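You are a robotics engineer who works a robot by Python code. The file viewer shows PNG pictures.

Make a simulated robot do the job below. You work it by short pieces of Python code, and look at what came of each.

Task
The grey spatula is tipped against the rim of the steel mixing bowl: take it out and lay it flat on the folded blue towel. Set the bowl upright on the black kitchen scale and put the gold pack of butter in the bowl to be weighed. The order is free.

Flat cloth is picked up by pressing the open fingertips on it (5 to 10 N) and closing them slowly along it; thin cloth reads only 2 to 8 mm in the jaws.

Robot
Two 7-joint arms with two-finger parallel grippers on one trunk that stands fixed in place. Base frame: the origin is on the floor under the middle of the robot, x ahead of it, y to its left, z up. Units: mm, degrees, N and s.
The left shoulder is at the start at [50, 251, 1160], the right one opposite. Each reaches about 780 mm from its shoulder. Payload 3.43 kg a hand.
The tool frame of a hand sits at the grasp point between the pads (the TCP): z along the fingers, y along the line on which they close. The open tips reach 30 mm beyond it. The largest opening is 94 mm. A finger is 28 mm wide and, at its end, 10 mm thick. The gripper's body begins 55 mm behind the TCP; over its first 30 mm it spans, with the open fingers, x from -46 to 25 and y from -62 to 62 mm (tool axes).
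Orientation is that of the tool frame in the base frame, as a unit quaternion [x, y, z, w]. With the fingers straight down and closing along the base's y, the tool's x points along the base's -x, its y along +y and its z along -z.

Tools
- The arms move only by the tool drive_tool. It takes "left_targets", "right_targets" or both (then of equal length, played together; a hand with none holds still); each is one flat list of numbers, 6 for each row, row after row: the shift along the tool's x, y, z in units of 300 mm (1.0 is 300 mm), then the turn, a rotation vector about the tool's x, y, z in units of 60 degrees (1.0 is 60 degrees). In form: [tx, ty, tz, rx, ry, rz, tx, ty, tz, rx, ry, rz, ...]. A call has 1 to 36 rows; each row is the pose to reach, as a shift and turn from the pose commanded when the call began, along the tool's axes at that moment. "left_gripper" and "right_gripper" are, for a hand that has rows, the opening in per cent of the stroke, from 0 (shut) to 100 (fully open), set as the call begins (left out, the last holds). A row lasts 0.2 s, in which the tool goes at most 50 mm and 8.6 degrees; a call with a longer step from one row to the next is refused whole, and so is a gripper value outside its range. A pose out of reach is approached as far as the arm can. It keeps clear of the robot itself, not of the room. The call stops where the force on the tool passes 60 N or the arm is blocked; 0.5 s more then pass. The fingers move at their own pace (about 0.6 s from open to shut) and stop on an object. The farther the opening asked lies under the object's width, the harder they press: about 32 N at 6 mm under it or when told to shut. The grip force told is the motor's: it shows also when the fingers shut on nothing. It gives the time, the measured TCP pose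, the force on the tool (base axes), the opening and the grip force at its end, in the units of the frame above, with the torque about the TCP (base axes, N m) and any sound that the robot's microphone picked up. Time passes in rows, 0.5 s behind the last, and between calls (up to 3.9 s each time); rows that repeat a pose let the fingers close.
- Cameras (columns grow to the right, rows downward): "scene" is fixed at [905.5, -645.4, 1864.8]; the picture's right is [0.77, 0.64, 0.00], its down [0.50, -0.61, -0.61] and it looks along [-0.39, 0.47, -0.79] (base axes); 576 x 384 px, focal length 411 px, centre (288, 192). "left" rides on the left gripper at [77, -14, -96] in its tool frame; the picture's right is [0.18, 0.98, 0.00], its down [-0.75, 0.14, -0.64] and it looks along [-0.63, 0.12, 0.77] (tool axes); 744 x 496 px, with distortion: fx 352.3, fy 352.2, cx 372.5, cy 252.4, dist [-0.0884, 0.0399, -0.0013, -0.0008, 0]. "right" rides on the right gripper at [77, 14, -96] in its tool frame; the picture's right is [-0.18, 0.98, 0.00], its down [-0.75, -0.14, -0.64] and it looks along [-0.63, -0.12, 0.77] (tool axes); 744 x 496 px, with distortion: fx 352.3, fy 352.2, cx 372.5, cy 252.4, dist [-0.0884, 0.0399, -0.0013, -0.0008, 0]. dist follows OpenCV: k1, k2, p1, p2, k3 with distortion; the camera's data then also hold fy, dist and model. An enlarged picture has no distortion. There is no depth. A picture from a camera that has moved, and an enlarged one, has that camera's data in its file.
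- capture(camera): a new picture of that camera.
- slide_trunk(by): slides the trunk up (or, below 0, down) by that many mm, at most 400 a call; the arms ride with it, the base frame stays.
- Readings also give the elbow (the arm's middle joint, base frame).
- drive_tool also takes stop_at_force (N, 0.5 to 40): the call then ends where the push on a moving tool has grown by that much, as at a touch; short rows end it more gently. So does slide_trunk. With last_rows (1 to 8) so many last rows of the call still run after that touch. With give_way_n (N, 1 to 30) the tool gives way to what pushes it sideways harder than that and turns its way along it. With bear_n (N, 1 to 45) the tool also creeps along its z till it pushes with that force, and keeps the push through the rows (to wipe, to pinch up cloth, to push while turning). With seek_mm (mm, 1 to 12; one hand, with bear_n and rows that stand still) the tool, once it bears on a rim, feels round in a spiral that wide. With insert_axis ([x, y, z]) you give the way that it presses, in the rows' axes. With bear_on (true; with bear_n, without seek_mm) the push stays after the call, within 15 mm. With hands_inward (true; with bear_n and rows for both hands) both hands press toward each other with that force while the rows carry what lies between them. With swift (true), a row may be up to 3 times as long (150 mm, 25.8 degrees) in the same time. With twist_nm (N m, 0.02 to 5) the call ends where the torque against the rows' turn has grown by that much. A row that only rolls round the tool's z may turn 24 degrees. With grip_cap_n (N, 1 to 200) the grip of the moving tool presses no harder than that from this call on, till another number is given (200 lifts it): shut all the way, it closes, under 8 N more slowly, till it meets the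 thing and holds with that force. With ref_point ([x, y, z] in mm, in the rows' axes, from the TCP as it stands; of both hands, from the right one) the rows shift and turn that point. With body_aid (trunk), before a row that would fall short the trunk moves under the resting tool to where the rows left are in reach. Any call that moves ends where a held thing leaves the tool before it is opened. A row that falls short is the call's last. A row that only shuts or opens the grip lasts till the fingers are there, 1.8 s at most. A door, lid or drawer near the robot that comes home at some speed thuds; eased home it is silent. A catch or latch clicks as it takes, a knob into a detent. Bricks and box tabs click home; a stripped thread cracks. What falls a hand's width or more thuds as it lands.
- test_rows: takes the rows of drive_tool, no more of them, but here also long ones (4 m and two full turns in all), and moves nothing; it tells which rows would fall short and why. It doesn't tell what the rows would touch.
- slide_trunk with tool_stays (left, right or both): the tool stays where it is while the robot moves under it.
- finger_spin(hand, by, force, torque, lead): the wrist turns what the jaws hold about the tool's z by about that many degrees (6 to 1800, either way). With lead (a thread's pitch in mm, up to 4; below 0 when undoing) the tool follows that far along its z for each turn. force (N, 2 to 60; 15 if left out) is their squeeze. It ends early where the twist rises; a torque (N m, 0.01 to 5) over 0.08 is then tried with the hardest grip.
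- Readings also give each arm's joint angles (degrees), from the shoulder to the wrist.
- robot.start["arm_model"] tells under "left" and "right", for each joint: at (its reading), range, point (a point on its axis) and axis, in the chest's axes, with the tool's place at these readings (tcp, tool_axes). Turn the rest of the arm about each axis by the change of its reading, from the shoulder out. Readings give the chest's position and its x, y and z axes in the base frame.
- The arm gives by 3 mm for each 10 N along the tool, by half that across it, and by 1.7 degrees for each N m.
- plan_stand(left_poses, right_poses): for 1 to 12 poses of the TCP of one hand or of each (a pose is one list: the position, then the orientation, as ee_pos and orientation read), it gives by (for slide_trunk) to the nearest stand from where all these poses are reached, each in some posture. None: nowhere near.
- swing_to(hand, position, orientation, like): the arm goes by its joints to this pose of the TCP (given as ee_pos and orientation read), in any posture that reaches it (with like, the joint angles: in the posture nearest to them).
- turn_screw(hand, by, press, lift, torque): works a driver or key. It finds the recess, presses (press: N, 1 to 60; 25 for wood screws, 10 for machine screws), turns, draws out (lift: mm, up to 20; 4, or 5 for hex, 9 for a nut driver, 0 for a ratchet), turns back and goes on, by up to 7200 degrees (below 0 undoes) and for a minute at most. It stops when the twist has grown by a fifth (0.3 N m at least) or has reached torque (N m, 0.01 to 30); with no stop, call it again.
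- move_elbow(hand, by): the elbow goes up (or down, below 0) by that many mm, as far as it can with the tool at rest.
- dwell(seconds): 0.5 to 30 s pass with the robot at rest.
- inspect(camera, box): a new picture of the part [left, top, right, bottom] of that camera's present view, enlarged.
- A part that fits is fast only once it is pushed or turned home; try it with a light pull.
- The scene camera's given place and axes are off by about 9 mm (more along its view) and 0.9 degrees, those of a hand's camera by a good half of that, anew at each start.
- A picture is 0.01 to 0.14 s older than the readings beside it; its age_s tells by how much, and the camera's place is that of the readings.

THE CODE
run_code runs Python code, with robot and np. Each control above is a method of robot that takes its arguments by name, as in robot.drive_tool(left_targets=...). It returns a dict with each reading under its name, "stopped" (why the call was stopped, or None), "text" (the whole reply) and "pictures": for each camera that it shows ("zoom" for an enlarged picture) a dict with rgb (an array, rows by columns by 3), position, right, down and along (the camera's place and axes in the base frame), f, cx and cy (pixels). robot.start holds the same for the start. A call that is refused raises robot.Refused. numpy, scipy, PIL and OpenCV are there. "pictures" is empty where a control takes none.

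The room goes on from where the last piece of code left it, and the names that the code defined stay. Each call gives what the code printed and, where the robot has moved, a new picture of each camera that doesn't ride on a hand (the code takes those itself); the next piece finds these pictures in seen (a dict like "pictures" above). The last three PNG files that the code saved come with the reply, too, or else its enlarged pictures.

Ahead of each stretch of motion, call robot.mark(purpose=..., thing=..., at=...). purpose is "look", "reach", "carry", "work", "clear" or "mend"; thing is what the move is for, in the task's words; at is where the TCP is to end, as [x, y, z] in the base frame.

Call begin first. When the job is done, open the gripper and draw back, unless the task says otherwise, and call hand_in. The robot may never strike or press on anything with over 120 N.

Request:
begin()

```text
The code runs in /workdir/runs/start0.
time_s: 0.0
left_ee_pos: [270.9, 72.5, 1263.4]
left_orientation: [0.001, 1.0, -0.001, 0.001]
left_force: [0.7, -0.2, 0.0]
left_ft_torque: [0.01, -0.04, 0.0]
left_opening: 94.0
left_grip_force: 0.2
left_joint angles: [124.8, 19.4, -67.9, 99.7, -48.4, 112.7, -84.2]
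left_elbow: [279.7, 334.3, 1331.5]
right_ee_pos: [306.8, -149.7, 1216.2]
right_orientation: [0.0, 1.0, 0.0, 0.0]
right_force: [0.2, 0.0, 0.0]
right_ft_torque: [0.01, 0.01, -0.02]
right_opening: 94.0
right_grip_force: 0.0
right_joint angles: [114.6, 34.5, -66.8, 109.6, -55.2, 115.2, -92.5]
right_elbow: [281.2, -401.5, 1273.0]
trunk travel left (down, up): [-375.0, 57.0]
chest position: [-0.3, 0.6, 1159.7]
chest axes: [[1.0, 0.0, 0.0], [0.0, 1.0, 0.0], [0.0, 0.0, 1.0]]
at 0 s; pictures: scene
```

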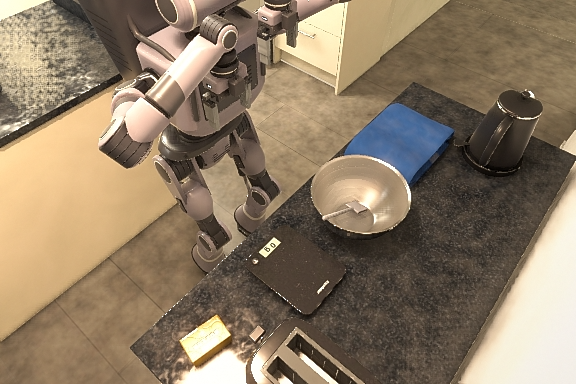

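```python
from PIL import Image
print(robot.start.keys())
for k,v in robot.start.items():
    if k not in('pictures',): print(k, v)
print({k:(v if k!='rgb' else v.shape) for k,v in robot.start['pictures']['scene'].items()})
L=robot.capture(camera='left'); R=robot.capture(camera='right')
print(L['text'])
Image.fromarray(L['pictures']['left']['rgb']).save('l0.png')
Image.fromarray(R['pictures']['right']['rgb']).save('r0.png')
z=robot.inspect(camera='scene',box=[300,140,420,250])
Image.fromarray(z['pictures']['zoom']['rgb']).save('z0.png')
print({k:(v if k!='rgb' else v.shape) for k,v in z['pictures']['zoom'].items()})
print({k:(v if k!='rgb' else v.shape) for k,v in L['pictures']['left'].items()})
```

```text
dict_keys(['stopped', 'text', 'time_s', 'left_ee_pos', 'left_orientation', 'left_force', 'left_ft_torque', 'left_opening', 'left_grip_force', 'left_joint angles', 'left_elbow', 'right_ee_pos', 'right_orientation', 'right_force', 'right_ft_torque', 'right_opening', 'right_grip_force', 'right_joint angles', 'right_elbow', 'trunk travel left (down, up)', 'chest position', 'chest axes', 'pictures', 'arm_model'])
stopped None
text time_s: 0.0
left_ee_pos: [270.9, 72.5, 1263.4]
left_orientation: [0.001, 1.0, -0.001, 0.001]
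left_force: [0.7, -0.2, 0.0]
left_ft_torque: [0.01, -0.04, 0.0]
left_opening: 94.0
left_grip_force: 0.2
left_joint angles: [124.8, 19.4, -67.9, 99.7, -48.4, 112.7, -84.2]
left_elbow: [279.7, 334.3, 1331.5]
right_ee_pos: [306.8, -149.7, 1216.2]
right_orientation: [0.0, 1.0, 0.0, 0.0]
right_force: [0.2, 0.0, 0.0]
right_ft_torque: [0.01, 0.01, -0.02]
right_opening: 94.0
right_grip_force: 0.0
right_joint angles: [114.6, 34.5, -66.8, 109.6, -55.2, 115.2, -92.5]
right_elbow: [281.2, -401.5, 1273.0]
trunk travel left (down, up): [-375.0, 57.0]
chest position: [-0.3, 0.6, 1159.7]
chest axes: [[1.0, 0.0, 0.0], [0.0, 1.0, 0.0], [0.0, 0.0, 1.0]]
time_s 0.0
left_ee_pos [270.9, 72.5, 1263.4]
left_orientation [0.001, 1.0, -0.001, 0.001]
left_force [0.7, -0.2, 0.0]
left_ft_torque [0.01, -0.04, 0.0]
left_opening 94.0
left_grip_force 0.2
left_joint angles [124.8, 19.4, -67.9, 99.7, -48.4, 112.7, -84.2]
left_elbow [279.7, 334.3, 1331.5]
right_ee_pos [306.8, -149.7, 1216.2]
right_orientation [0.0, 1.0, 0.0, 0.0]
right_force [0.2, 0.0, 0.0]
right_ft_torque [0.01, 0.01, -0.02]
right_opening 94.0
right_grip_force 0.0
right_joint angles [114.6, 34.5, -66.8, 109.6, -55.2, 115.2, -92.5]
right_elbow [281.2, -401.5, 1273.0]
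trunk travel left (down, up) [-375.0, 57.0]
chest position [-0.3, 0.6, 1159.7]
chest axes [[1.0, 0.0, 0.0], [0.0, 1.0, 0.0], [0.0, 0.0, 1.0]]
arm_model {'left': {'at': [124.81, 19.44, -67.86, 99.65, -48.4, 112.74, -84.23], 'range': [[-66.0, 170.0], [-23.0, 147.0], [-147.0, 147.0], [2.0, 144.0], [-164.0, 164.0], [-115.0, 115.0], [-172.0, 172.0]], 'point': [[50.0, 186.7, 0.0], [50.0, 251.1, 0.0], [119.1, 280.9, 48.1], [281.2, 332.7, 169.9], [288.0, 251.9, 217.9], [269.9, 72.3, 294.0], [270.0, 72.2, 239.0]], 'axis': [[0.0, -1.0, 0.0], [-0.5709, 0.0, 0.821], [-0.7742, -0.3328, -0.5384], [0.6318, -0.3553, -0.6889], [0.0924, 0.9169, -0.3882], [0.995, -0.1001, 0.0004], [-0.0003, 0.0019, 1.0]], 'slides': [False, False, False, False, False, False, False], 'tcp': [270.0, 71.9, 104.0], 'tool_axes': [[-1.0, -0.0005, -0.0003], [-0.0005, 1.0, -0.0019], [0.0003, -0.0019, -1.0]]}, 'right': {'at': [114.63, 34.48, -66.82, 109.64, -55.22, 115.16, -92.5], 'range': [[-66.0, 170.0], [-23.0, 147.0], [-147.0, 147.0], [2.0, 144.0], [-164.0, 164.0], [-115.0, 115.0], [-172.0, 172.0]], 'point': [[50.0, -186.7, 0.0], [50.0, -251.1, 0.0], [116.9, -301.7, 30.7], [279.2, -404.5, 113.7], [299.0, -326.7, 163.3], [306.7, -149.7, 246.7], [306.7, -149.7, 191.7]], 'axis': [[0.0, -1.0, 0.0], [0.4168, 0.0, -0.909], [0.7493, -0.5662, 0.3435], [-0.5857, -0.3244, 0.7428], [0.0394, 0.904, 0.4258], [-0.999, 0.0438, -0.0007], [0.0008, 0.0007, -1.0]], 'slides': [False, False, False, False, False, False, False], 'tcp': [306.8, -149.6, 56.7], 'tool_axes': [[-1.0, 0.0001, -0.0008], [0.0001, 1.0, 0.0007], [0.0008, 0.0007, -1.0]]}}
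{'position': array([ 905.5, -645.4, 1864.8]), 'right': array([0.7719, 0.6357, 0.    ]), 'down': array([ 0.5016, -0.609 , -0.6144]), 'along': array([-0.3906,  0.4743, -0.789 ]), 'f': 410.6, 'cx': 288.0, 'cy': 192.0, 'age_s': 0.096, 'rgb': (384, 576, 3)}
taken
{'position': array([ 905.5, -645.4, 1864.8]), 'right': array([0.7719, 0.6357, 0.    ]), 'down': array([ 0.5016, -0.609 , -0.6144]), 'along': array([-0.3906,  0.4743, -0.789 ]), 'f': 1433.2, 'cx': 36.7, 'cy': 181.5, 'age_s': 0.096, 'rgb': (384, 576, 3)}
{'position': array([ 193.5,   58.6, 1360.6]), 'right': array([-0.185 ,  0.9827, -0.0029]), 'down': array([0.7536, 0.1437, 0.6415]), 'along': array([ 0.6309,  0.1165, -0.7672]), 'f': 352.3, 'cx': 372.5, 'cy': 252.4, 'fy': 352.2, 'dist': array([-0.0884,  0.0399, -0.0013, -0.0008,  0.    ]), 'model': 'radial', 'age_s': 0.029, 'rgb': (496, 744, 3)}
at 0 s; pictures: l0.png, r0.png, z0.png
```

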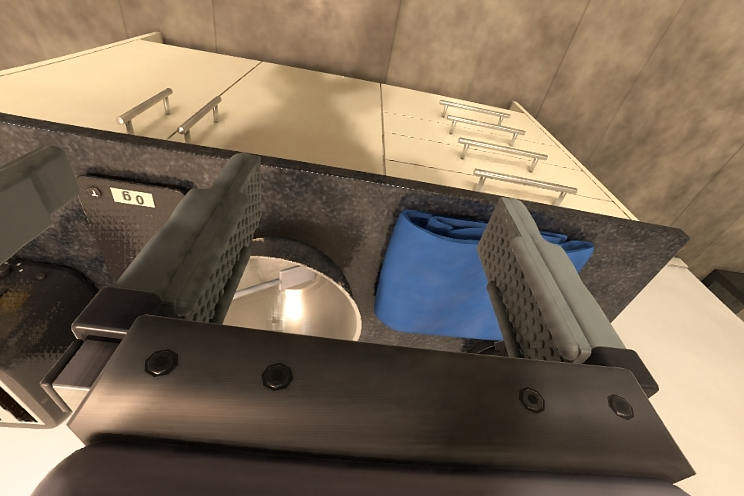

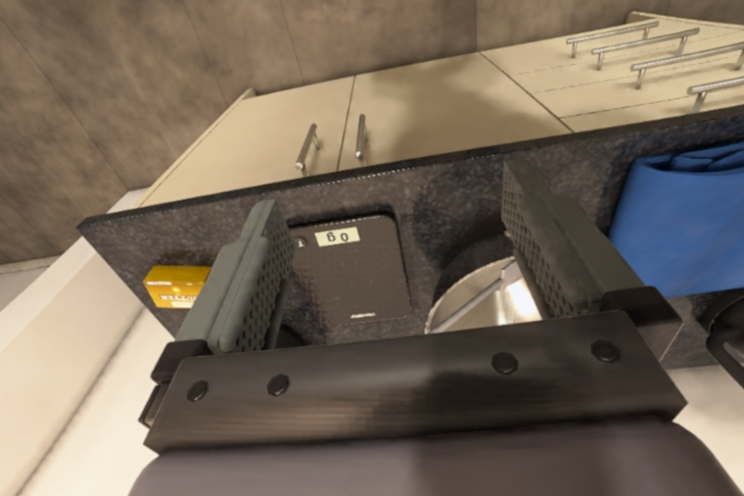

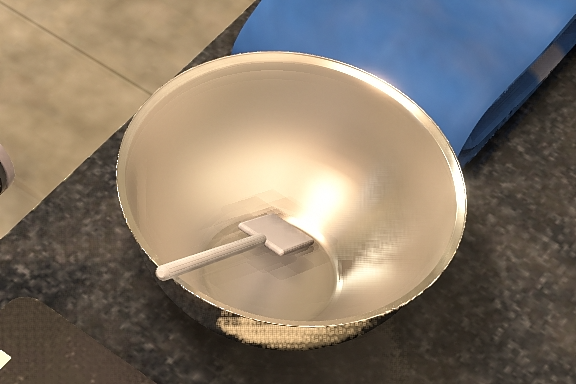

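```python
import cv2
from scipy.spatial.transform import Rotation as Rot
def zoom(cam,box,name):
    z=robot.inspect(camera=cam,box=box)['pictures']['zoom']
    Image.fromarray(z['rgb']).save(name); return z
def ray(c,u,v):
    x=(u-c['cx'])/c['f']; y=(v-c['cy'])/c.get('fy',c['f'])
    if 'dist' in c and c['dist'] is not None:
        K=np.array([[c['f'],0,c['cx']],[0,c.get('fy',c['f']),c['cy']],[0,0,1]])
        x,y=cv2.undistortPointsIter(np.array([[[u,v]]],float),K,np.array(c['dist'],float),None,None,(3,100,1e-9))[0,0]
    d=np.array(c['along'])+x*np.array(c['right'])+y*np.array(c['down'])
    return np.array(c['position'],float), d/np.linalg.norm(d)
def onz(c,u,v,z):
    p,d=ray(c,u,v); return p+d*(z-p[2])/d[2]
def tri(*obs):
    A=np.zeros((3,3));b=np.zeros(3);rs=[]
    for c,u,v in obs:
        p,d=ray(c,u,v);M=np.eye(3)-np.outer(d,d);A+=M;b+=M@p;rs.append((p,M))
    X=np.linalg.solve(A,b)
    return X.round(1),[round(float(np.linalg.norm(M@(X-p))),1) for p,M in rs]
def proj(c,X):
    d=np.array(X,float)-c['position']
    x=d@c['right']/(d@c['along']);y=d@c['down']/(d@c['along'])
    if 'dist' in c:
        k1,k2,p1,p2,k3=c['dist'];r2=x*x+y*y;s=1+k1*r2+k2*r2*r2
        x,y=x*s+2*p1*x*y+p2*(r2+2*x*x),y*s+p1*(r2+2*y*y)+2*p2*x*y
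    return np.array([c['cx']+c['f']*x,c['cy']+c.get('fy',c['f'])*y])
S0=robot.start['pictures']['scene'];L0=L['pictures']['left'];R0=R['pictures']['right'];Zb=z['pictures']['zoom']
Zs=zoom('scene',[230,215,380,315],'z1.png')
Zbu=zoom('scene',[160,295,280,375],'z2.png')
Zt=zoom('scene',[325,90,475,190],'z3.png')
```

```text
at 0 s; pictures: z1.png, z2.png, z3.png
```

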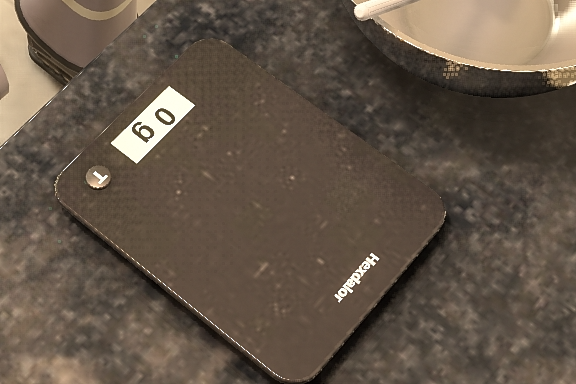

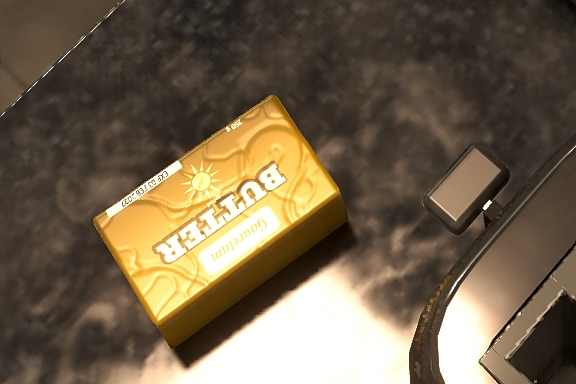

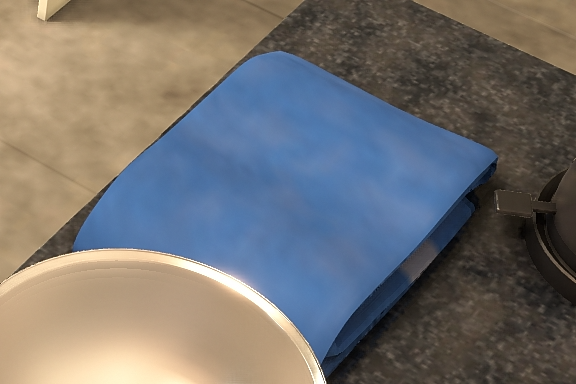

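```python
ZLb=zoom('left',[200,210,400,343],'z1.png')
ZRs=zoom('right',[250,190,460,330],'z2.png')
ZRb=zoom('right',[410,235,560,335],'z3.png')
```

```text
at 0 s; pictures: z1.png, z2.png, z3.png
```

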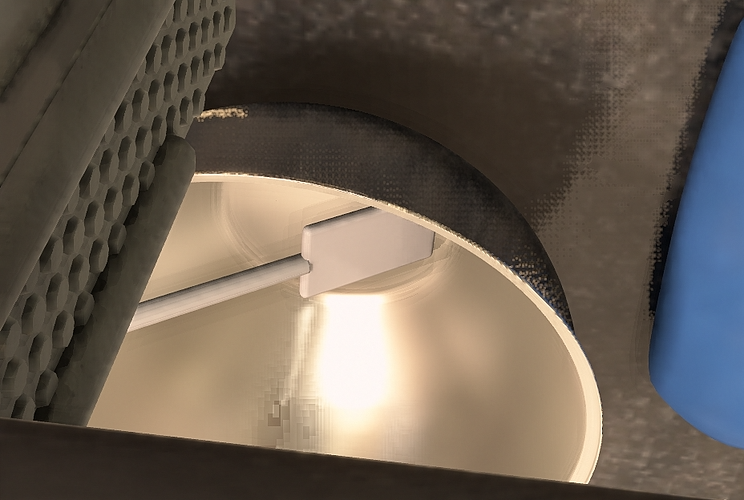

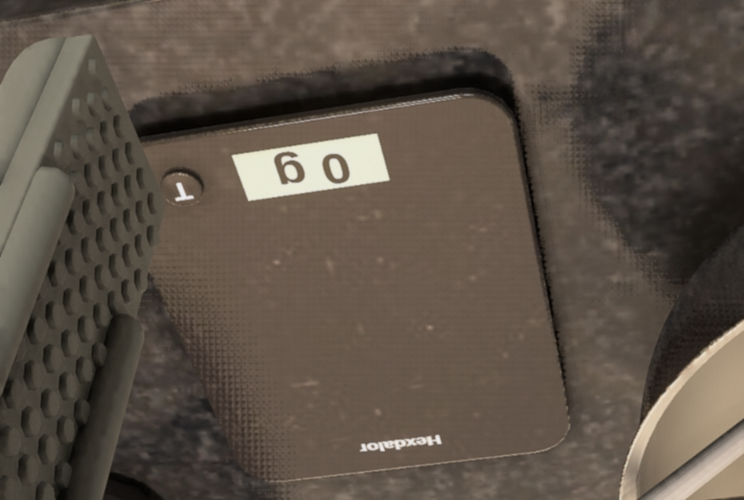

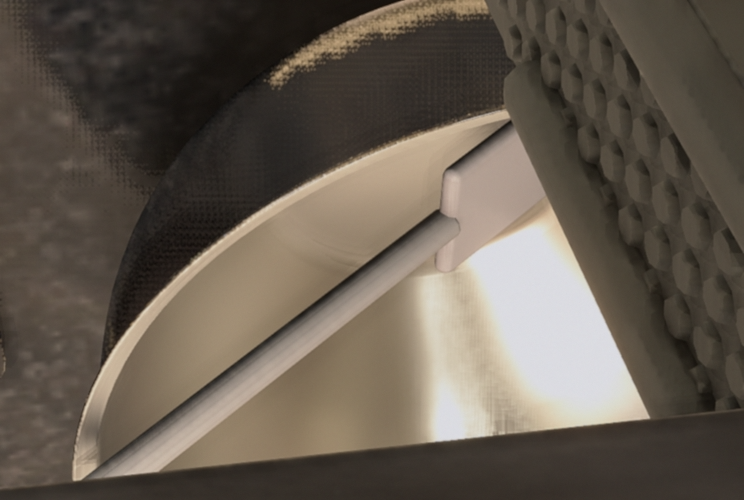

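```python
for a,b in [((169,86),(377,134)),((196,104),(389,181)),((135,164),(247,201)),((110,146),(232,155)),((98,177),(183,188)),((357,277),(401,443))]:
    print('scale',tri((Zs,*a),(ZRs,*b)))
print('junction',tri((Zb,262,238),(ZLb,305,264),(ZRb,450,222)),tri((ZLb,305,264),(ZRb,450,222)))
print('c near',tri((Zb,238,225),(ZLb,304,228),(ZRb,450,170)),tri((ZLb,304,228),(ZRb,450,170)))
print('c far',tri((Zb,282,253),(ZLb,304,296),(ZRb,445,270)),tri((ZLb,304,296),(ZRb,445,270)))
print('tip far',tri((Zb,314,241),(ZLb,433,252)))
# counter corner near right
print('corner R',tri((S0,130,347),(R0,78,227)))
print('corner L',tri((S0,414,83),(L0,689,238)))
print('disp L',tri((Zs,169,86),(L0,151,194)), tri((ZRs,377,134),(L0,151,194)))
```

```text
scale (array([ 506.3, -214.7,  914.7]), [3.8, 3.8])
scale (array([ 530.3, -214.4,  915.1]), [3.3, 3.3])
scale (array([ 529.4, -275.7,  914.6]), [4.6, 4.6])
scale (array([ 506.4, -275.5,  913. ]), [4.6, 4.6])
scale (array([ 517.2, -299.4,  915.4]), [4.6, 4.6])
scale (array([ 694. , -244.6,  912.6]), [4.9, 4.9])
junction (array([623. , -17.2, 943.5]), [4.1, 2.4, 3.9]) (array([615.2, -15.9, 952.4]), [1.4, 1.4])
c near (array([601. , -18.2, 943.1]), [4.3, 2.3, 3.9]) (array([593.7, -16.9, 951.9]), [1.3, 1.3])
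c far (array([643.7, -18. , 943.6]), [5.3, 2.7, 4.1]) (array([636.9, -16.1, 951.6]), [1.3, 1.3])
tip far (array([646.1,  34.4, 902. ]), [3.4, 3.4])
corner R (array([ 438.7, -640.8,  893.7]), [8.0, 8.0])
corner L (array([449.3, 680.6, 874.9]), [7.0, 7.0])
disp L (array([ 507.3, -218.3,  917.9]), [1.7, 1.7]) (array([ 498. , -208.5,  931.3]), [0.8, 0.8])
at 0 s; pictures: none, as the robot has not moved
```

```python
Zsp=zoom('scene',[316,190,376,230],'z1.png')
Ztoa=zoom('scene',[230,284,380,384],'z2.png')
ZRbu=zoom('right',[120,240,240,320],'z3.png')
```

```text
at 0 s; pictures: z1.png, z2.png, z3.png
```

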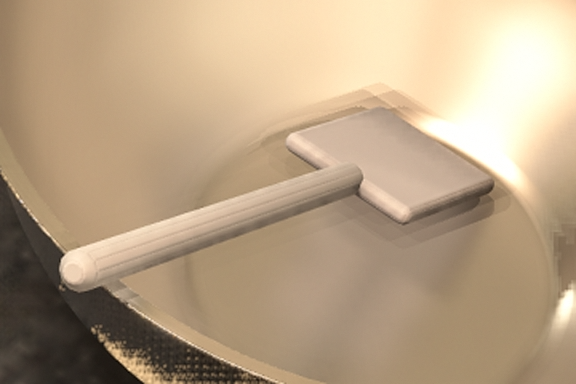

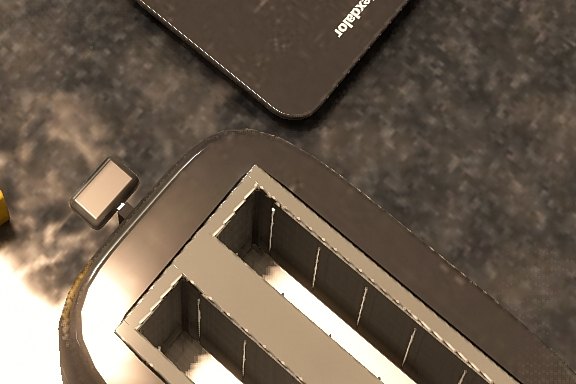

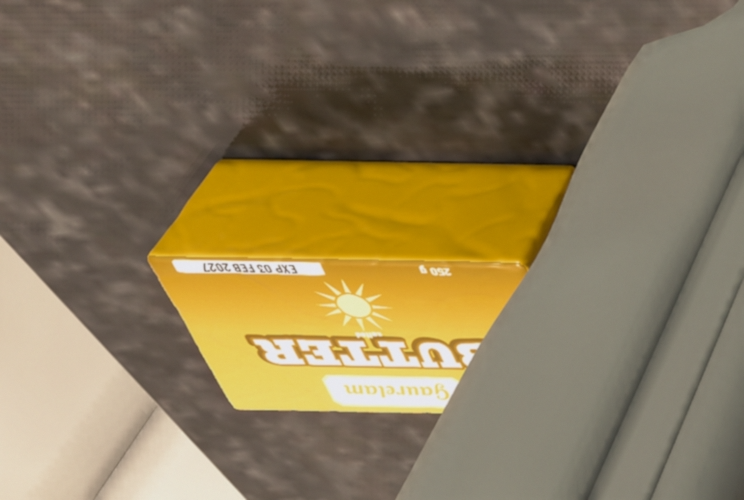

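```python
Zh=zoom('scene',[170,60,290,140],'z1.png')
ZLs=zoom('left',[60,160,210,260],'z2.png')
ZLt=zoom('left',[360,180,620,353],'z3.png')
for nm in ['left','right']:
    p=np.array(robot.start[nm+'_ee_pos']);Rm=Rot.from_quat(robot.start[nm+'_orientation']).as_matrix()
    for s in (-1,1):
        print(nm,s,[proj(Zh,p+Rm@np.array([x,s*47,30])).round(1) for x in(-14,14)],proj(S0,p+Rm@np.array([0,s*47,30])))
```

```text
left -1 [array([468.4,  15.6]), array([429.7,  -3.9])] [263.52954342  61.19988709]
left 1 [array([579.4, -61.2]), array([541.1, -79.2])] [286.69646115  45.34744347]
right -1 [array([231.2, 331.7]), array([191.8, 307. ])] [214.040803   126.51278761]
right 1 [array([361.2, 234.4]), array([322.1, 211.8])] [241.15091324 106.46203322]
at 0 s; pictures: z1.png, z2.png, z3.png
```

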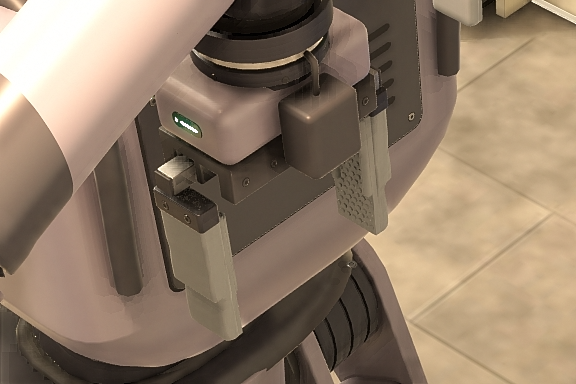

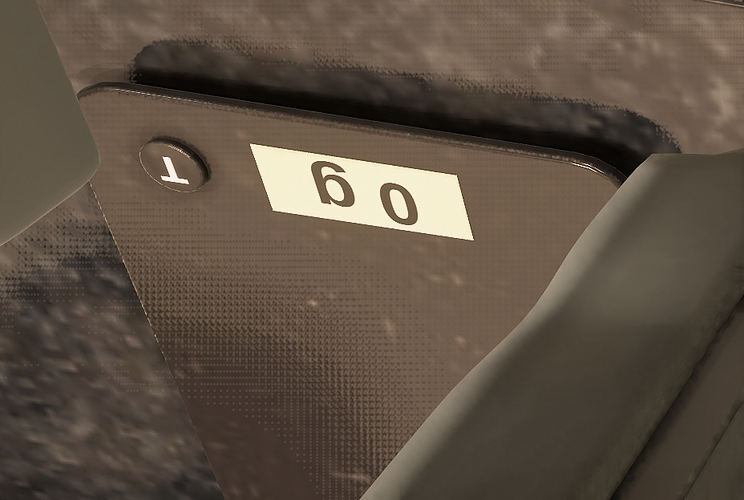

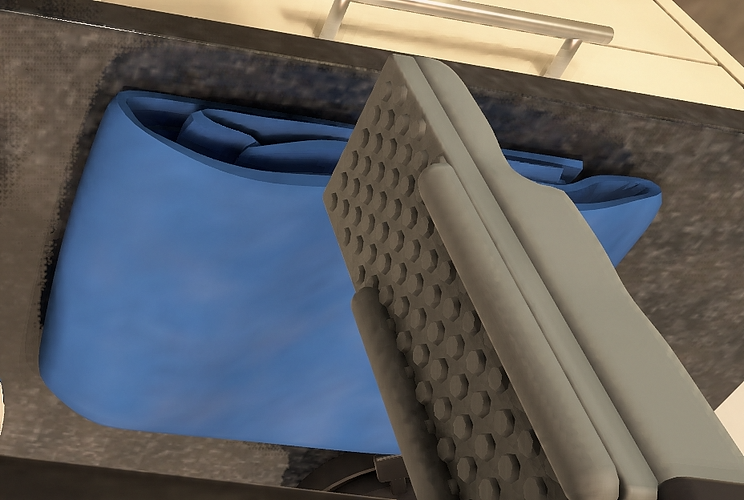

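```python
from scipy.optimize import least_squares
def corr(c,p,base=None):
    # p: dpos(3), rotvec deg(3), in base axes for the scene, in tool axes for a hand (base = tool rotation)
    B=np.eye(3) if base is None else base
    Rm=Rot.from_rotvec(B@np.radians(p[3:])).as_matrix()
    d=dict(c); d['position']=np.array(c['position'])+B@p[:3]
    for k in('right','down','along'): d[k]=Rm@np.array(c[k])
    return d
RL0=Rot.from_quat(robot.start['left_orientation']).as_matrix();RR0=Rot.from_quat(robot.start['right_orientation']).as_matrix()
PL0=np.array(robot.start['left_ee_pos']);PR0=np.array(robot.start['right_ee_pos'])
for c in (S0,Zb,Zs,Zbu,Zt,Zsp,Ztoa,Zh): c['cam']=0;c['B']=None
for c in (L0,ZLb,ZLs,ZLt): c['cam']=1;c['B']=RL0
for c in (R0,ZRs,ZRb,ZRbu): c['cam']=2;c['B']=RR0
pts={
'd1':[(Zs,169,86),(ZRs,377,134),(ZLs,457,175)],
'd2':[(Zs,196,104),(ZRs,389,181),(ZLs,474,240)],
'd3':[(Zs,135,164),(ZRs,247,201),(ZLs,273,210)],
'd4':[(Zs,110,146),(ZRs,232,155),(ZLs,249,144)],
'T':[(Zs,99,177),(ZRs,183,190),(ZLs,174,169)],
'logo':[(Zs,357,277),(ZRs,401,443)],
'junc':[(Zsp,352,176),(ZLb,305,264),(ZRb,448,224)],
'cn':[(Zsp,290,142),(ZLb,306,229),(ZRb,451,172)],
'cf':[(Zsp,403,216),(ZLb,305,293),(ZRb,445,266)],
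'tf':[(Zsp,491,184),(ZLb,432,250)],
'b1':[(Zbu,93,221),(ZRbu,149,257)],
'b2':[(Zbu,274,95),(ZRbu,524,264)],
'b4':[(Zbu,159,327),(ZRbu,235,408)],
'bsun':[(Zbu,201,181),(ZRbu,352,305)],
'cR':[(S0,130,347),(R0,78,227)],
'cL':[(S0,414,83),(L0,689,238)],
}
known=[(Zh,PR0+RR0@[-14,-47,30],240,335,4),(Zh,PR0+RR0@[-14,47,30],371,236,4),(Zh,PR0+RR0@[14,47,30],336,213,4)]
planes=[['d1','d2','d3','d4','logo'],['b1','b2','b4','bsun'],['cR','cL']]
def BA(pts,known,planes,verbose=True):
    names=list(pts)
    X0=np.array([tri(*pts[n])[0] for n in names])
    def res(x):
        P=x[:18].reshape(3,6);X=dict(zip(names,x[18:].reshape(-1,3)));r=[]
        for n in names:
            for c,u,v in pts[n]:
                cc=corr(c,P[c['cam']],c['B']); s=2.0 if c['f']>600 else 1.2
                r+=list((proj(cc,X[n])-[u,v])/s)
        for c,Xk,u,v,s in known:
            r+=list((proj(corr(c,P[c['cam']],c['B']),Xk)-[u,v])/s)
        for pl in planes:
            zs=np.array([X[n][2] for n in pl]);r+=list((zs-zs.mean())/0.7)
        r+=list(P[0]/[6,6,7,.55,.55,.55])+list(P[1]/[3,3,3,.35,.35,.35])+list(P[2]/[3,3,3,.35,.35,.35])
        return np.array(r)
    s=least_squares(res,np.r_[np.zeros(18),X0.ravel()])
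    P=s.x[:18].reshape(3,6);X=dict(zip(names,s.x[18:].reshape(-1,3)))
    if verbose:
        print('cost',s.cost);print(P.round(2))
        sd=np.sqrt(np.diag(np.linalg.inv(s.jac.T@s.jac)))[18:].reshape(-1,3)
        for n,e in zip(names,sd): print(n,X[n].round(1),e.round(1),[ (proj(corr(c,P[c['cam']],c['B']),X[n])-[u,v]).round(0).tolist() for c,u,v in pts[n]])
    return P,X
P,X=BA(pts,known,planes)
C=lambda c:corr(c,P[c['cam']],c['B'])
```

```text
cost 10.109532627948644
[[-1.53 -0.45 -1.98  0.57 -0.32  0.79]
 [-0.17 -0.63  2.04  0.05  0.15  0.18]
 [ 3.52 -2.13 -3.25  0.3   0.06  0.13]]
d1 [ 504.1 -216.4  918. ] [2.2 2.1 3.2] [[0.0, 0.0], [-0.0, -1.0], [0.0, 0.0]]
d2 [ 528.1 -216.3  918.1] [2.3 2.2 3.2] [[-1.0, 1.0], [1.0, -1.0], [0.0, 0.0]]
d3 [ 528.1 -276.8  917.9] [2.4 2.3 3.2] [[1.0, -0.0], [0.0, -0.0], [-1.0, -0.0]]
d4 [ 504.5 -277.   917.7] [2.3 2.2 3.2] [[1.0, -2.0], [-1.0, 1.0], [0.0, -0.0]]
T [ 516.5 -300.9  919.7] [2.4 2.3 3.3] [[0.0, -0.0], [-1.0, 0.0], [0.0, -0.0]]
logo [ 691.3 -245.4  917.8] [3.  2.7 3.3] [[-0.0, -0.0], [0.0, 0.0]]
junc [618.6 -18.8 947.1] [2.4 2.6 3.1] [[-1.0, 1.0], [0.0, 0.0], [1.0, 1.0]]
cn [597.6 -19.  945.8] [2.3 2.5 3.1] [[-0.0, -0.0], [0.0, -0.0], [-0.0, 0.0]]
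cf [637.6 -19.2 946.3] [2.5 2.6 3.1] [[1.0, -1.0], [-1.0, -1.0], [-1.0, -0.0]]
tf [639.3  34.4 906.5] [2.6 2.9 3.5] [[-0.0, 0.0], [0.0, 0.0]]
b1 [ 531.1 -563.9  937.2] [2.9 3.1 3.4] [[1.0, -1.0], [-1.0, 0.0]]
b2 [ 551.1 -468.   937.4] [2.7 2.7 3.3] [[0.0, -0.0], [-0.0, 0.0]]
b4 [ 589.3 -576.2  937.3] [3.  3.2 3.4] [[-1.0, -1.0], [0.0, 1.0]]
bsun [ 556.  -519.8  938.1] [2.8 2.9 3.3] [[-0.0, 1.0], [1.0, -1.0]]
cR [ 439.6 -642.6  895.1] [3.4 4.  4.1] [[1.0, 0.0], [-0.0, -0.0]]
cL [440.9 659.9 895. ] [4.1 8.4 4.2] [[-0.0, -1.0], [-0.0, 0.0]]
at 0 s; pictures: none, as the robot has not moved
```

```python
rim=[(Zb,u,v) for u,v in [(117,172),(133,117),(180,74),(275,51),(350,65),(420,107),(457,158),(467,202),(450,255),(400,305),(300,327),(220,308),(140,245)]]
rim+=[(ZLb,u,v) for u,v in [(200,174),(300,180),(400,207),(500,262),(575,337),(602,415),(590,478)]]
rim+=[(ZRb,u,v) for u,v in [(74,465),(92,385),(150,303),(250,216),(350,160),(450,124),(500,111)]]
def rres(x):
    r=[]
    for c,u,v in rim:
        p=onz(C(c),u,v,x[2]); r.append(np.hypot(*(p[:2]-x[:2]))-x[3])
    return r
s=least_squares(rres,[620,0,1020,130]);print(s.x,np.round(s.fun,1));bowl=s.x
# handle line
hl=[(Zsp,77,271),(Zsp,200,226),(Zsp,345,179),(ZLb,140,314),(ZLb,295,266),(ZRb,130,467),(ZRb,300,338),(ZRb,440,229)]
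def hres(x):
    a=np.array([x[0],-20,x[1]]);b=np.array([x[2],-140,x[3]]);d=(b-a)/np.linalg.norm(b-a);r=[]
    for c,u,v in hl:
        p,e=ray(C(c),u,v);n=np.cross(d,e);n/=np.linalg.norm(n);r.append((p-a)@n)
    return r
s=least_squares(hres,[620,947,620,1040]);print(s.x,np.round(s.fun,1))
ha=np.array([s.x[0],-20,s.x[1]]);hb=np.array([s.x[2],-140,s.x[3]]);hd=(hb-ha)/np.linalg.norm(hb-ha);print(hd,np.degrees(np.arcsin(hd[2])))
p,e=ray(C(Zsp),74,272);t=np.linalg.lstsq(np.c_[hd,-e],p-ha,rcond=None)[0];print('end',ha+hd*t[0],t)
print('bottom ring',[onz(C(Zsp),u,v,901).round() for u,v in [(188,240),(215,180),(300,128),(480,165),(555,260),(530,340),(230,330)]])
for z in (920,935,950):
    print('towel',z,[onz(C(Zt),u,v,z).round().tolist() for u,v in [(75,245),(260,55),(290,52),(497,155),(330,355)]])
    print('   L',[onz(C(ZLt),u,v,z).round().tolist() for u,v in [(118,98),(661,193),(42,370),(100,425),(380,452),(280,180)]])
print('scale',[onz(C(Zs),u,v,918).round().tolist() for u,v in [(210,30),(455,215),(298,395),(45,190)]])
for z in (1060,1080,1100):
    print('toaster',z,[onz(C(Ztoa),u,v,z).round().tolist() for u,v in [(254,166),(115,331),(240,130),(300,145),(560,335),(104,190),(62,320)]])
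```

```text
[ 627.18356662  -12.50273707 1025.47549406  129.89232192] [-0.6 -0.5 -0.8  0.2  0.3  0.3  0.1 -0.  -2.5 -0.6  1.   1.   0.8 -0.3
  0.4  0.5 -0.2  0.4  0.6  0.9  0.1  0.7 -0.1  0.2  0.1 -0.8 -1.2]
[ 617.93767723  947.59148769  614.67471908 1035.86620749] [ 0.3 -0.4  0.2 -0.2  0.  -0.   0.3 -0.1]
[-0.02189803 -0.80533153  0.59242013] 36.32893638902378
end [ 614.19310795 -157.71194493 1048.89551562] [171.00031477 992.33473511]
bottom ring [array([581., -38., 901.]), array([574., -15., 901.]), array([582.,  18., 901.]), array([631.,  42., 901.]), array([668.,  27., 901.]), array([678.,  -1., 901.]), array([609., -56., 901.])]
towel 920 [[469.0, 159.0, 920.0], [459.0, 466.0, 920.0], [477.0, 488.0, 920.0], [684.0, 487.0, 920.0], [688.0, 193.0, 920.0]]
   L [[468.0, 153.0, 920.0], [474.0, 478.0, 920.0], [693.0, 154.0, 920.0], [744.0, 207.0, 920.0], [737.0, 419.0, 920.0], [506.0, 258.0, 920.0]]
towel 935 [[476.0, 146.0, 935.0], [466.0, 448.0, 935.0], [484.0, 470.0, 935.0], [688.0, 469.0, 935.0], [691.0, 180.0, 935.0]]
   L [[459.0, 150.0, 935.0], [464.0, 464.0, 935.0], [676.0, 151.0, 935.0], [726.0, 202.0, 935.0], [718.0, 406.0, 935.0], [495.0, 251.0, 935.0]]
towel 950 [[483.0, 133.0, 950.0], [473.0, 431.0, 950.0], [491.0, 452.0, 950.0], [691.0, 451.0, 950.0], [695.0, 166.0, 950.0]]
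   L [[449.0, 147.0, 950.0], [455.0, 450.0, 950.0], [659.0, 148.0, 950.0], [707.0, 197.0, 950.0], [700.0, 394.0, 950.0], [484.0, 244.0, 950.0]]
scale [[495.0, -162.0, 918.0], [714.0, -168.0, 918.0], [711.0, -331.0, 918.0], [495.0, -331.0, 918.0]]
toaster 1060 [[735.0, -408.0, 1060.0], [735.0, -514.0, 1060.0], [717.0, -398.0, 1060.0], [746.0, -384.0, 1060.0], [900.0, -376.0, 1060.0], [685.0, -467.0, 1060.0], [712.0, -526.0, 1060.0]]
toaster 1080 [[739.0, -414.0, 1080.0], [739.0, -517.0, 1080.0], [722.0, -404.0, 1080.0], [750.0, -390.0, 1080.0], [900.0, -382.0, 1080.0], [690.0, -472.0, 1080.0], [717.0, -529.0, 1080.0]]
toaster 1100 [[743.0, -420.0, 1100.0], [743.0, -520.0, 1100.0], [726.0, -410.0, 1100.0], [754.0, -397.0, 1100.0], [900.0, -389.0, 1100.0], [695.0, -476.0, 1100.0], [722.0, -532.0, 1100.0]]
at 0 s; pictures: none, as the robot has not moved
```

```python
ZLto=zoom('left',[0,250,150,440],'z1.png')
ZRt=zoom('right',[590,120,744,320],'z2.png')
Zall=zoom('scene',[150,180,456,384],'z3.png')
for c,k,B in((ZLto,1,RL0),(ZRt,2,RR0),(Zall,0,None)): c['cam']=k;c['B']=B
```

```text
at 0 s; pictures: z1.png, z2.png, z3.png
```

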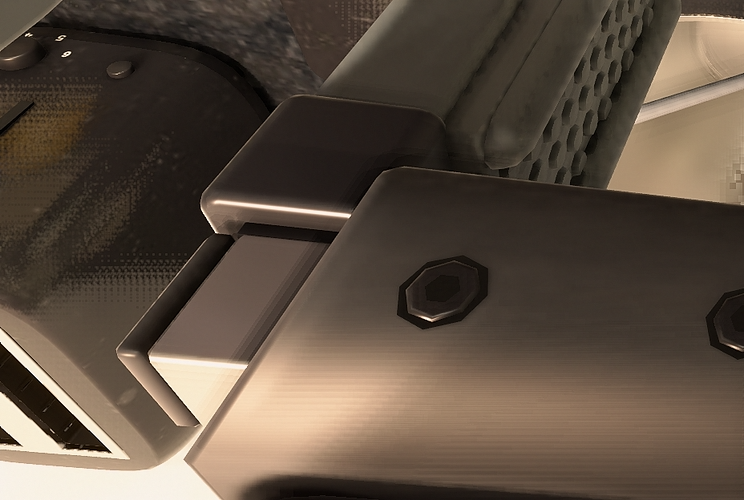

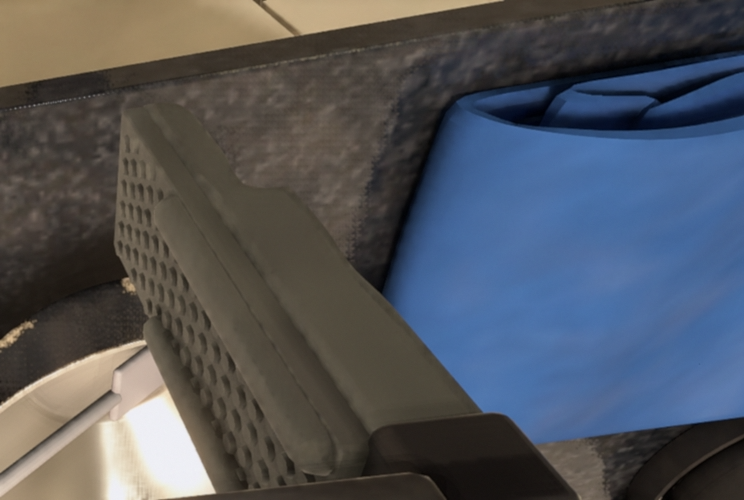

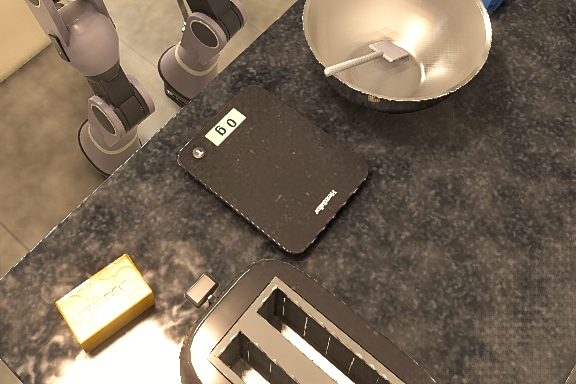

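```python
from scipy.spatial.transform import Slerp
from scipy.interpolate import CubicSpline, PchipInterpolator
from scipy.spatial.transform import RotationSpline
cmd={h:(np.array(robot.start[h+'_ee_pos'],float),Rot.from_quat(robot.start[h+'_orientation'])) for h in('left','right')}
last=robot.start
def unit(v): v=np.array(v,float); return v/np.linalg.norm(v)
def frame(z,x):
    z=unit(z);x=np.array(x,float);x=unit(x-z*(x@z));return Rot.from_matrix(np.c_[x,np.cross(z,x),z])
def path(start,wps,v=42,w=7.6,nmin=3,n=None):
    ps=[start[0]]+[np.array(p,float) for p,_ in wps];rs=Rot.concatenate([start[1]]+[r for _,r in wps])
    seg=[max(np.linalg.norm(ps[i+1]-ps[i])/v,np.degrees((rs[i].inv()*rs[i+1]).magnitude())/w,1e-3) for i in range(len(ps)-1)]
    t=np.r_[0,np.cumsum(seg)]
    fp=PchipInterpolator(t,np.array(ps))
    rv=np.array([(rs[0].inv()*r).as_rotvec() for r in rs]);fr=PchipInterpolator(t,rv)
    # arc-length parametrisation with eased ends
    tt=np.linspace(0,t[-1],400);pp=fp(tt);rr=Rot.from_rotvec(fr(tt))
    ds=np.maximum(np.linalg.norm(np.diff(pp,axis=0),axis=1)/v,np.degrees((rr[:-1].inv()*rr[1:]).magnitude())/w)+1e-9
    S=np.r_[0,np.cumsum(ds)]
    N=n or max(nmin,int(np.ceil(S[-1]+2.2)))
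    wts=np.array([min(1,(i+1)/2.6,(N-i)/3.6) for i in range(N)]);u=np.cumsum(wts)/wts.sum()*S[-1]
    tk=np.interp(u,S,tt)
    return [(fp(k),rs[0]*Rot.from_rotvec(fr(k))) for k in tk]
def rows(start,poses):
    out=[]
    for p,r in poses:
        out+=list(start[1].inv().apply(p-start[0])/300)+list((start[1].inv()*r).as_rotvec(degrees=True)/60)
    return [float(x) for x in out]
def show(r,h):
    print('t',r['time_s'],'stopped',r['stopped'],{k[len(h)+1:]:r[k] for k in r if k.startswith(h+'_')},r.get('chest position'))
    for line in r['text'].split('\n'):
        if not line.startswith(('left_','right_','time_s','chest','trunk')): print('  >',line)
def meas(r,h): return (np.array(r[h+'_ee_pos'],float),Rot.from_quat(r[h+'_orientation']))
def drive(h,poses,grip=None,**kw):
    global last
    a={h+'_targets':rows(cmd[h],poses)}
    if grip is not None:a[h+'_gripper']=grip
    r=robot.drive_tool(**a,**kw);last=r
    m=meas(r,h)
    if r['stopped'] or 'bear_n' in kw: cmd[h]=m
    else: cmd[h]=poses[-1]
    show(r,h);print('  err',(m[0]-poses[-1][0]).round(1),(m[1]*poses[-1][1].inv()).as_rotvec(degrees=True).round(1))
    return r
def test(h,poses):
    print(robot.test_rows(**{h+'_targets':rows(cmd[h],poses)})['text'])
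def cap(h,name):
    c=robot.capture(camera=h)['pictures'][h];c['cam']={'scene':0,'left':1,'right':2}[h]
    c['B']=None if h=='scene' else meas(last,h)[1].as_matrix()
    if name: Image.fromarray(c['rgb']).save(name)
    return c
def zm(h,box,name):
    c=robot.inspect(camera=h,box=[int(b) for b in box])['pictures']['zoom'];c['cam']={'scene':0,'left':1,'right':2}[h]
    c['B']=None if h=='scene' else meas(last,h)[1].as_matrix()
    if name: Image.fromarray(c['rgb']).save(name)
    return c
wid=unit(np.cross([0,0,1],hd)); print(wid)
nrm=unit(np.cross(hd,wid)); print(nrm)
phi=np.radians(13)
zt=-nrm*np.cos(phi)+wid*np.sin(phi)
Rg=frame(zt,hd); G=ha+hd*78
Pg=G-zt*21; Ppre=Pg-zt*85
print(zt,G,Pg,Ppre)
p1=path(cmd['left'],[(Ppre,Rg)]);print(len(p1))
Rp=frame([np.sin(phi),0,-np.cos(phi)],[0,-1,0])
test('left',p1+[(Pg,Rg),(Pg+[0,0,60],Rg),(Pg+[-10,30,140],Rg),(np.array([580,150,1120.]),Rp),(np.array([578,280,965.]),Rp)])
```

```text
[ 0.99963052 -0.02718127  0.        ]
[0.01610273 0.59220124 0.80562919]
[ 0.20917792 -0.58313761 -0.78498097] [616.22963123 -82.81585925 993.80025747] [ 611.83689492  -70.56996934 1010.2848578 ] [ 594.05677177  -21.00327207 1077.00824008]
16
every row is in reach
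at 0 s; pictures: scene
```

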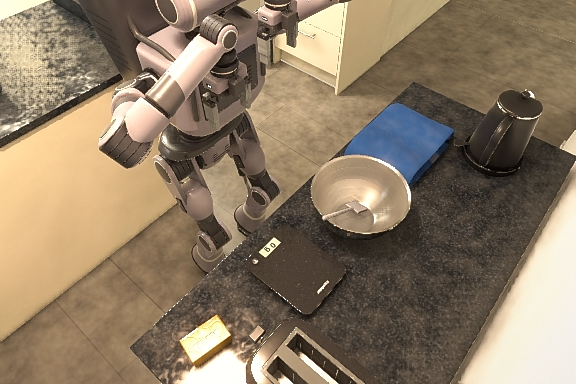

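```python
robot.mark(purpose='reach',thing='grey spatula',at=[float(x) for x in Pg.round()])
r=drive('left',p1,grip=42)
L1=cap('left','l1.png')
im=L1['rgb'].copy()
for t in (0,78,171):
    u=proj(C(L1),ha+hd*t);print(t,u);cv2.circle(im,tuple(int(round(k)) for k in u),3,(255,0,0),1)
for a in np.arange(0,360,10):
    u=proj(C(L1),bowl[:3]+bowl[3]*np.array([np.cos(np.radians(a)),np.sin(np.radians(a)),0]));cv2.circle(im,tuple(int(round(k)) for k in u),2,(0,255,0),1)
Image.fromarray(im).save('l1.png')
```

```text
t 3.9 stopped None {'ee_pos': [594.0, -19.8, 1075.4], 'orientation': [0.684, -0.653, 0.29, 0.147], 'force': [1.1, -0.4, 0.3], 'ft_torque': [-0.02, 0.01, -0.01], 'opening': 39.9, 'grip_force': 0.1, 'joint angles': [98.7, 10.4, -92.5, 57.1, -65.7, 59.4, -44.7], 'elbow': [343.4, 282.9, 1203.5]} [-0.3, 0.6, 1160.2]
  > left joints allow a turn about the tool's z of: [130.0, -240.0]
  err [-0.1  1.2 -1.6] [ 0.3  0.2 -0.1]
0 [353.30074222 237.47360794]
78 [372.92206121 133.28118158]
171 [411.72379579 -71.64326291]
at 4 s; pictures: scene, l1.png
```

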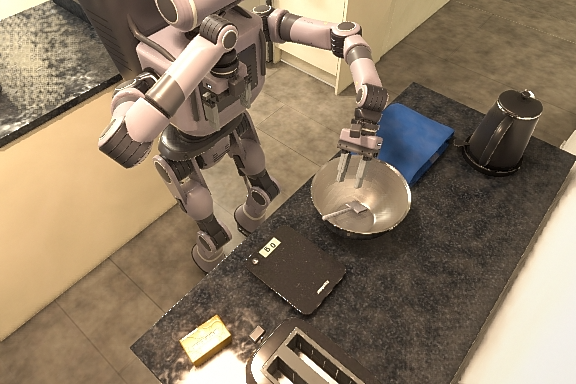

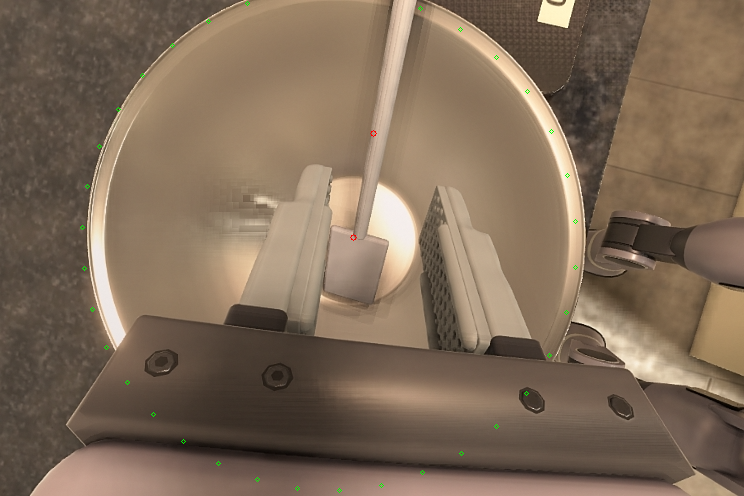

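```python
Z1=zm('left',[270,150,480,320],'z1.png')
Z2=zm('left',[340,0,600,140],'z2.png')
Z3=zm('scene',[310,120,430,220],'z3.png')
m=meas(last,'left')
for s in(-1,1): print([proj(C(Z3),m[0]+m[1].apply([x,s*20,30])).round(1) for x in(-14,14)],[proj(C(Z1),m[0]+m[1].apply([x,s*20,30])).round(1) for x in(-14,14)])
```

```text
[array([238.5, 257.5]), array([221.7, 261.7])] [array([218.9, 224. ]), array([238.,  55.])]
[array([185.6, 238.3]), array([167.9, 242. ])] [array([477.1, 262.5]), array([527.8, 103.8])]
at 4 s; pictures: z1.png, z2.png, z3.png
```

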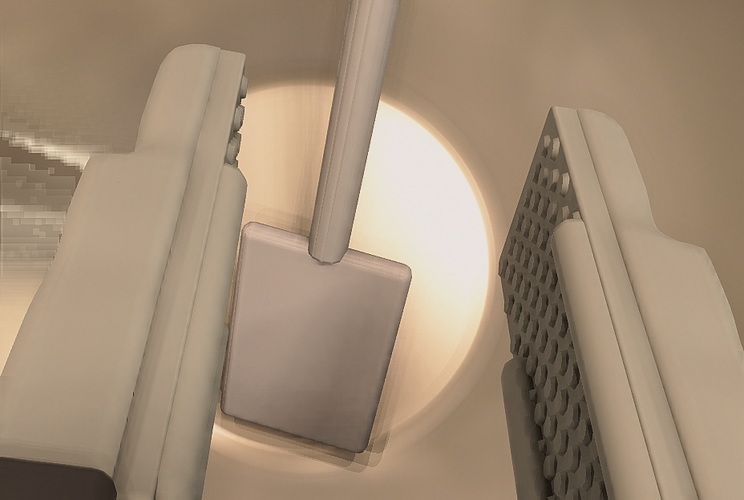

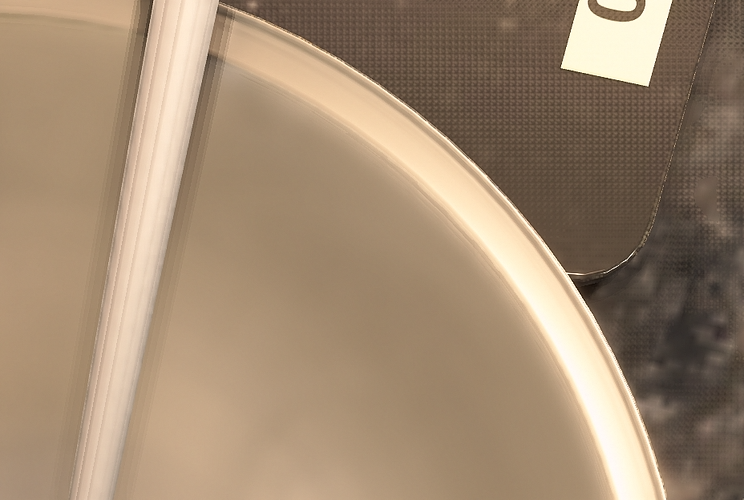

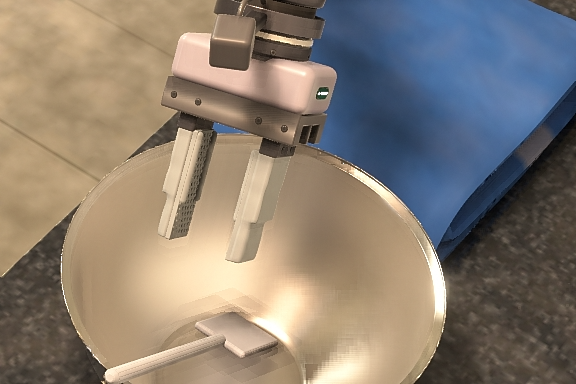

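```python
pts['d1'].append((Z2,649,87));pts['d2'].append((Z2,561,68))
pts['junc'].append((Z1,328,252));pts['cn'].append((Z1,407,270));pts['cf'].append((Z1,248,227));pts['tf'].append((Z1,226,410))
pts['tn']=[(Z1,362,447),(Zsp,382,112)]
T=lambda v:m[0]+m[1].apply(v)
known+=[(Z3,T([14,-21.3,30]),226,260,3),(Z3,T([14,21.3,30]),170,239,3),(Z1,T([14,-21.3,30]),244,54,5),(Z1,T([14,21.3,30]),553,107,5),(Z1,T([-14,21.3,30]),499,273,6),
 (ZLt,PL0+RL0@[14,48.3,30],393,54,5),(ZLt,PL0+RL0@[-14,48.3,30],324,198,6),(ZRs,PR0+RR0@[14,-48.3,30],93,36,5),(ZRt,PR0+RR0@[14,48.3,30],122,106,5),(ZRt,PR0+RR0@[-14,48.3,30],115,250,6)]
P,X=BA(pts,known,planes)
print([(proj(C(c),Xk)-[u,v]).round(0).tolist() for c,Xk,u,v,s in known])
hl+=[(Z1,376,2),(Z1,331,240),(Z2,186,3),(Z2,97,495)]
s=least_squares(hres,[620,947,620,1040]);print(s.x,np.round(s.fun,1))
ha=np.array([s.x[0],-20,s.x[1]]);hb=np.array([s.x[2],-140,s.x[3]]);hd=(hb-ha)/np.linalg.norm(hb-ha);print(hd,np.degrees(np.arcsin(hd[2])))
rim+=[(Z2,u,v) for u,v in [(220,2),(400,99),(567,272),(664,490)]]+[(L1,u,v) for u,v in [(87,235),(113,117),(190,27),(105,352),(585,240),(560,350)]]
s=least_squares(rres,[620,0,1020,130]);print(s.x,np.round(s.fun,1));bowl=s.x
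Gp=ha+hd*120; dist=(Gp-C(Z2)['position'])@C(Z2)['along'];print('handle dia',54/Z2['f']*dist)
```

```text
cost 19.03816084345665
[[-0.16  0.22 -2.67  0.29  0.03  0.59]
 [-0.53 -2.1   2.75  0.19  0.19  0.46]
 [ 6.8  -4.51 -1.81  0.36 -0.21  0.3 ]]
d1 [ 501.7 -219.6  919.2] [0.7 0.8 1.2] [[-0.0, 0.0], [0.0, -1.0], [0.0, -0.0], [-0.0, -0.0]]
d2 [ 525.8 -219.7  919.2] [0.7 0.8 1.2] [[-1.0, 1.0], [1.0, -1.0], [-0.0, 0.0], [-0.0, -0.0]]
d3 [ 525.5 -280.   919. ] [1.  1.  1.3] [[1.0, 0.0], [1.0, -0.0], [-1.0, -0.0]]
d4 [ 501.9 -280.1  918.8] [1.  1.  1.3] [[0.0, -1.0], [-1.0, 1.0], [0.0, -0.0]]
T [ 513.8 -304.   921. ] [1.1 1.1 1.5] [[0.0, -0.0], [-0.0, 1.0], [0.0, -0.0]]
logo [ 689.  -249.5  919.1] [1.3 1.1 1.4] [[-0.0, -0.0], [0.0, 0.0]]
junc [616.9 -22.8 947.4] [0.5 0.5 1.3] [[-2.0, -0.0], [1.0, -0.0], [1.0, -0.0], [-2.0, -1.0]]
cn [596.4 -23.  946.1] [0.5 0.5 1.3] [[-0.0, -0.0], [1.0, -0.0], [-1.0, 1.0], [0.0, 0.0]]
cf [636.8 -23.5 946.5] [0.5 0.5 1.4] [[3.0, -0.0], [-1.0, 0.0], [-2.0, 1.0], [2.0, 1.0]]
tf [638.2  29.6 906.8] [0.6 0.6 1.6] [[1.0, 0.0], [-0.0, 1.0], [1.0, 0.0]]
b1 [ 527.3 -566.3  938.8] [1.5 1.6 1.6] [[1.0, -1.0], [-1.0, 0.0]]
b2 [ 547.7 -470.8  939. ] [1.3 1.3 1.6] [[-0.0, -0.0], [-0.0, 0.0]]
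b4 [ 585.5 -579.   938.9] [1.6 1.6 1.7] [[-1.0, -0.0], [0.0, 1.0]]
bsun [ 552.4 -522.5  939.7] [1.5 1.5 1.6] [[-0.0, 1.0], [1.0, -1.0]]
cR [ 435.8 -644.6  896.4] [2.3 2.8 2.7] [[1.0, 0.0], [-0.0, -0.0]]
cL [442.2 651.5 896.3] [2.8 4.5 2.8] [[-0.0, -1.0], [-0.0, 0.0]]
tn [597.9  29.9 907.7] [0.6 0.8 2.2] [[-1.0, 1.0], [-2.0, 0.0]]
[[2.0, -1.0], [2.0, 2.0], [-2.0, 2.0], [1.0, -0.0], [-0.0, 0.0], [-0.0, 3.0], [0.0, 1.0], [1.0, -6.0], [-0.0, -1.0], [-1.0, 0.0], [-5.0, -2.0], [3.0, 1.0], [2.0, -4.0]]
[ 616.42085347  944.80491134  613.35962518 1033.30383781] [ 0.1 -0.4  0.5 -0.3  0.1 -0.2  0.4  0.2  0.2 -0.   0.4 -0.8]
[-0.02052647 -0.80463678  0.59341243] 36.399540335943186
[ 626.75054052  -16.52325944 1025.72529747  130.2275478 ] [-1.1 -0.7 -0.9 -0.4 -0.9 -1.2 -1.3 -1.2 -3.4 -1.3  0.2  0.  -0.1 -0.
  0.7  0.8 -0.   0.3 -0.  -0.2 -0.2  0.7  0.3  1.   1.2  0.4  0.  -0.5
 -0.5 -0.3 -0.6  0.3  1.3  1.1  6.5 -0.5  0.5]
handle dia 10.07377080594078
at 4 s; pictures: none, as the robot has not moved
```

```python
wid=unit(np.cross([0,0,1],hd));nrm=unit(np.cross(hd,wid))
zt=-nrm*np.cos(phi)+wid*np.sin(phi)
Rg=frame(zt,hd); G=ha+hd*80
Pg=G-zt*22.5+np.array([0,-0.7,1.0]);print(G,Pg)
robot.mark(purpose='reach',thing='grey spatula',at=[float(x) for x in Pg.round()])
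r=drive('left',path(cmd['left'],[(Pg,Rg)],v=28))
L2=cap('left','l1.png')
Z4=zm('scene',[300,150,405,220],'z3.png')
m=meas(last,'left');print('handle in tool',m[1].inv().apply(G-m[0]))
```

```text
[614.77873555 -84.37094265 992.27790567] [ 610.0507523   -71.93652383 1010.92395953]
t 5.4 stopped None {'ee_pos': [609.7, -71.9, 1010.0], 'orientation': [0.685, -0.651, 0.293, 0.147], 'force': [-0.1, 1.0, 0.1], 'ft_torque': [-0.01, -0.01, 0.01], 'opening': 39.9, 'grip_force': 0.0, 'joint angles': [91.2, -1.9, -93.1, 41.5, -67.0, 55.3, -50.2], 'elbow': [349.5, 224.4, 1164.2]} [-0.2, 0.6, 1160.2]
  > left joints allow a turn about the tool's z of: [120.0, -230.0]
  err [-0.4  0.  -0.9] [0.1 0.1 0.1]
handle in tool [-0.55283464 -0.40757529 22.24677165]
at 5 s; pictures: scene, l1.png, z3.png
```

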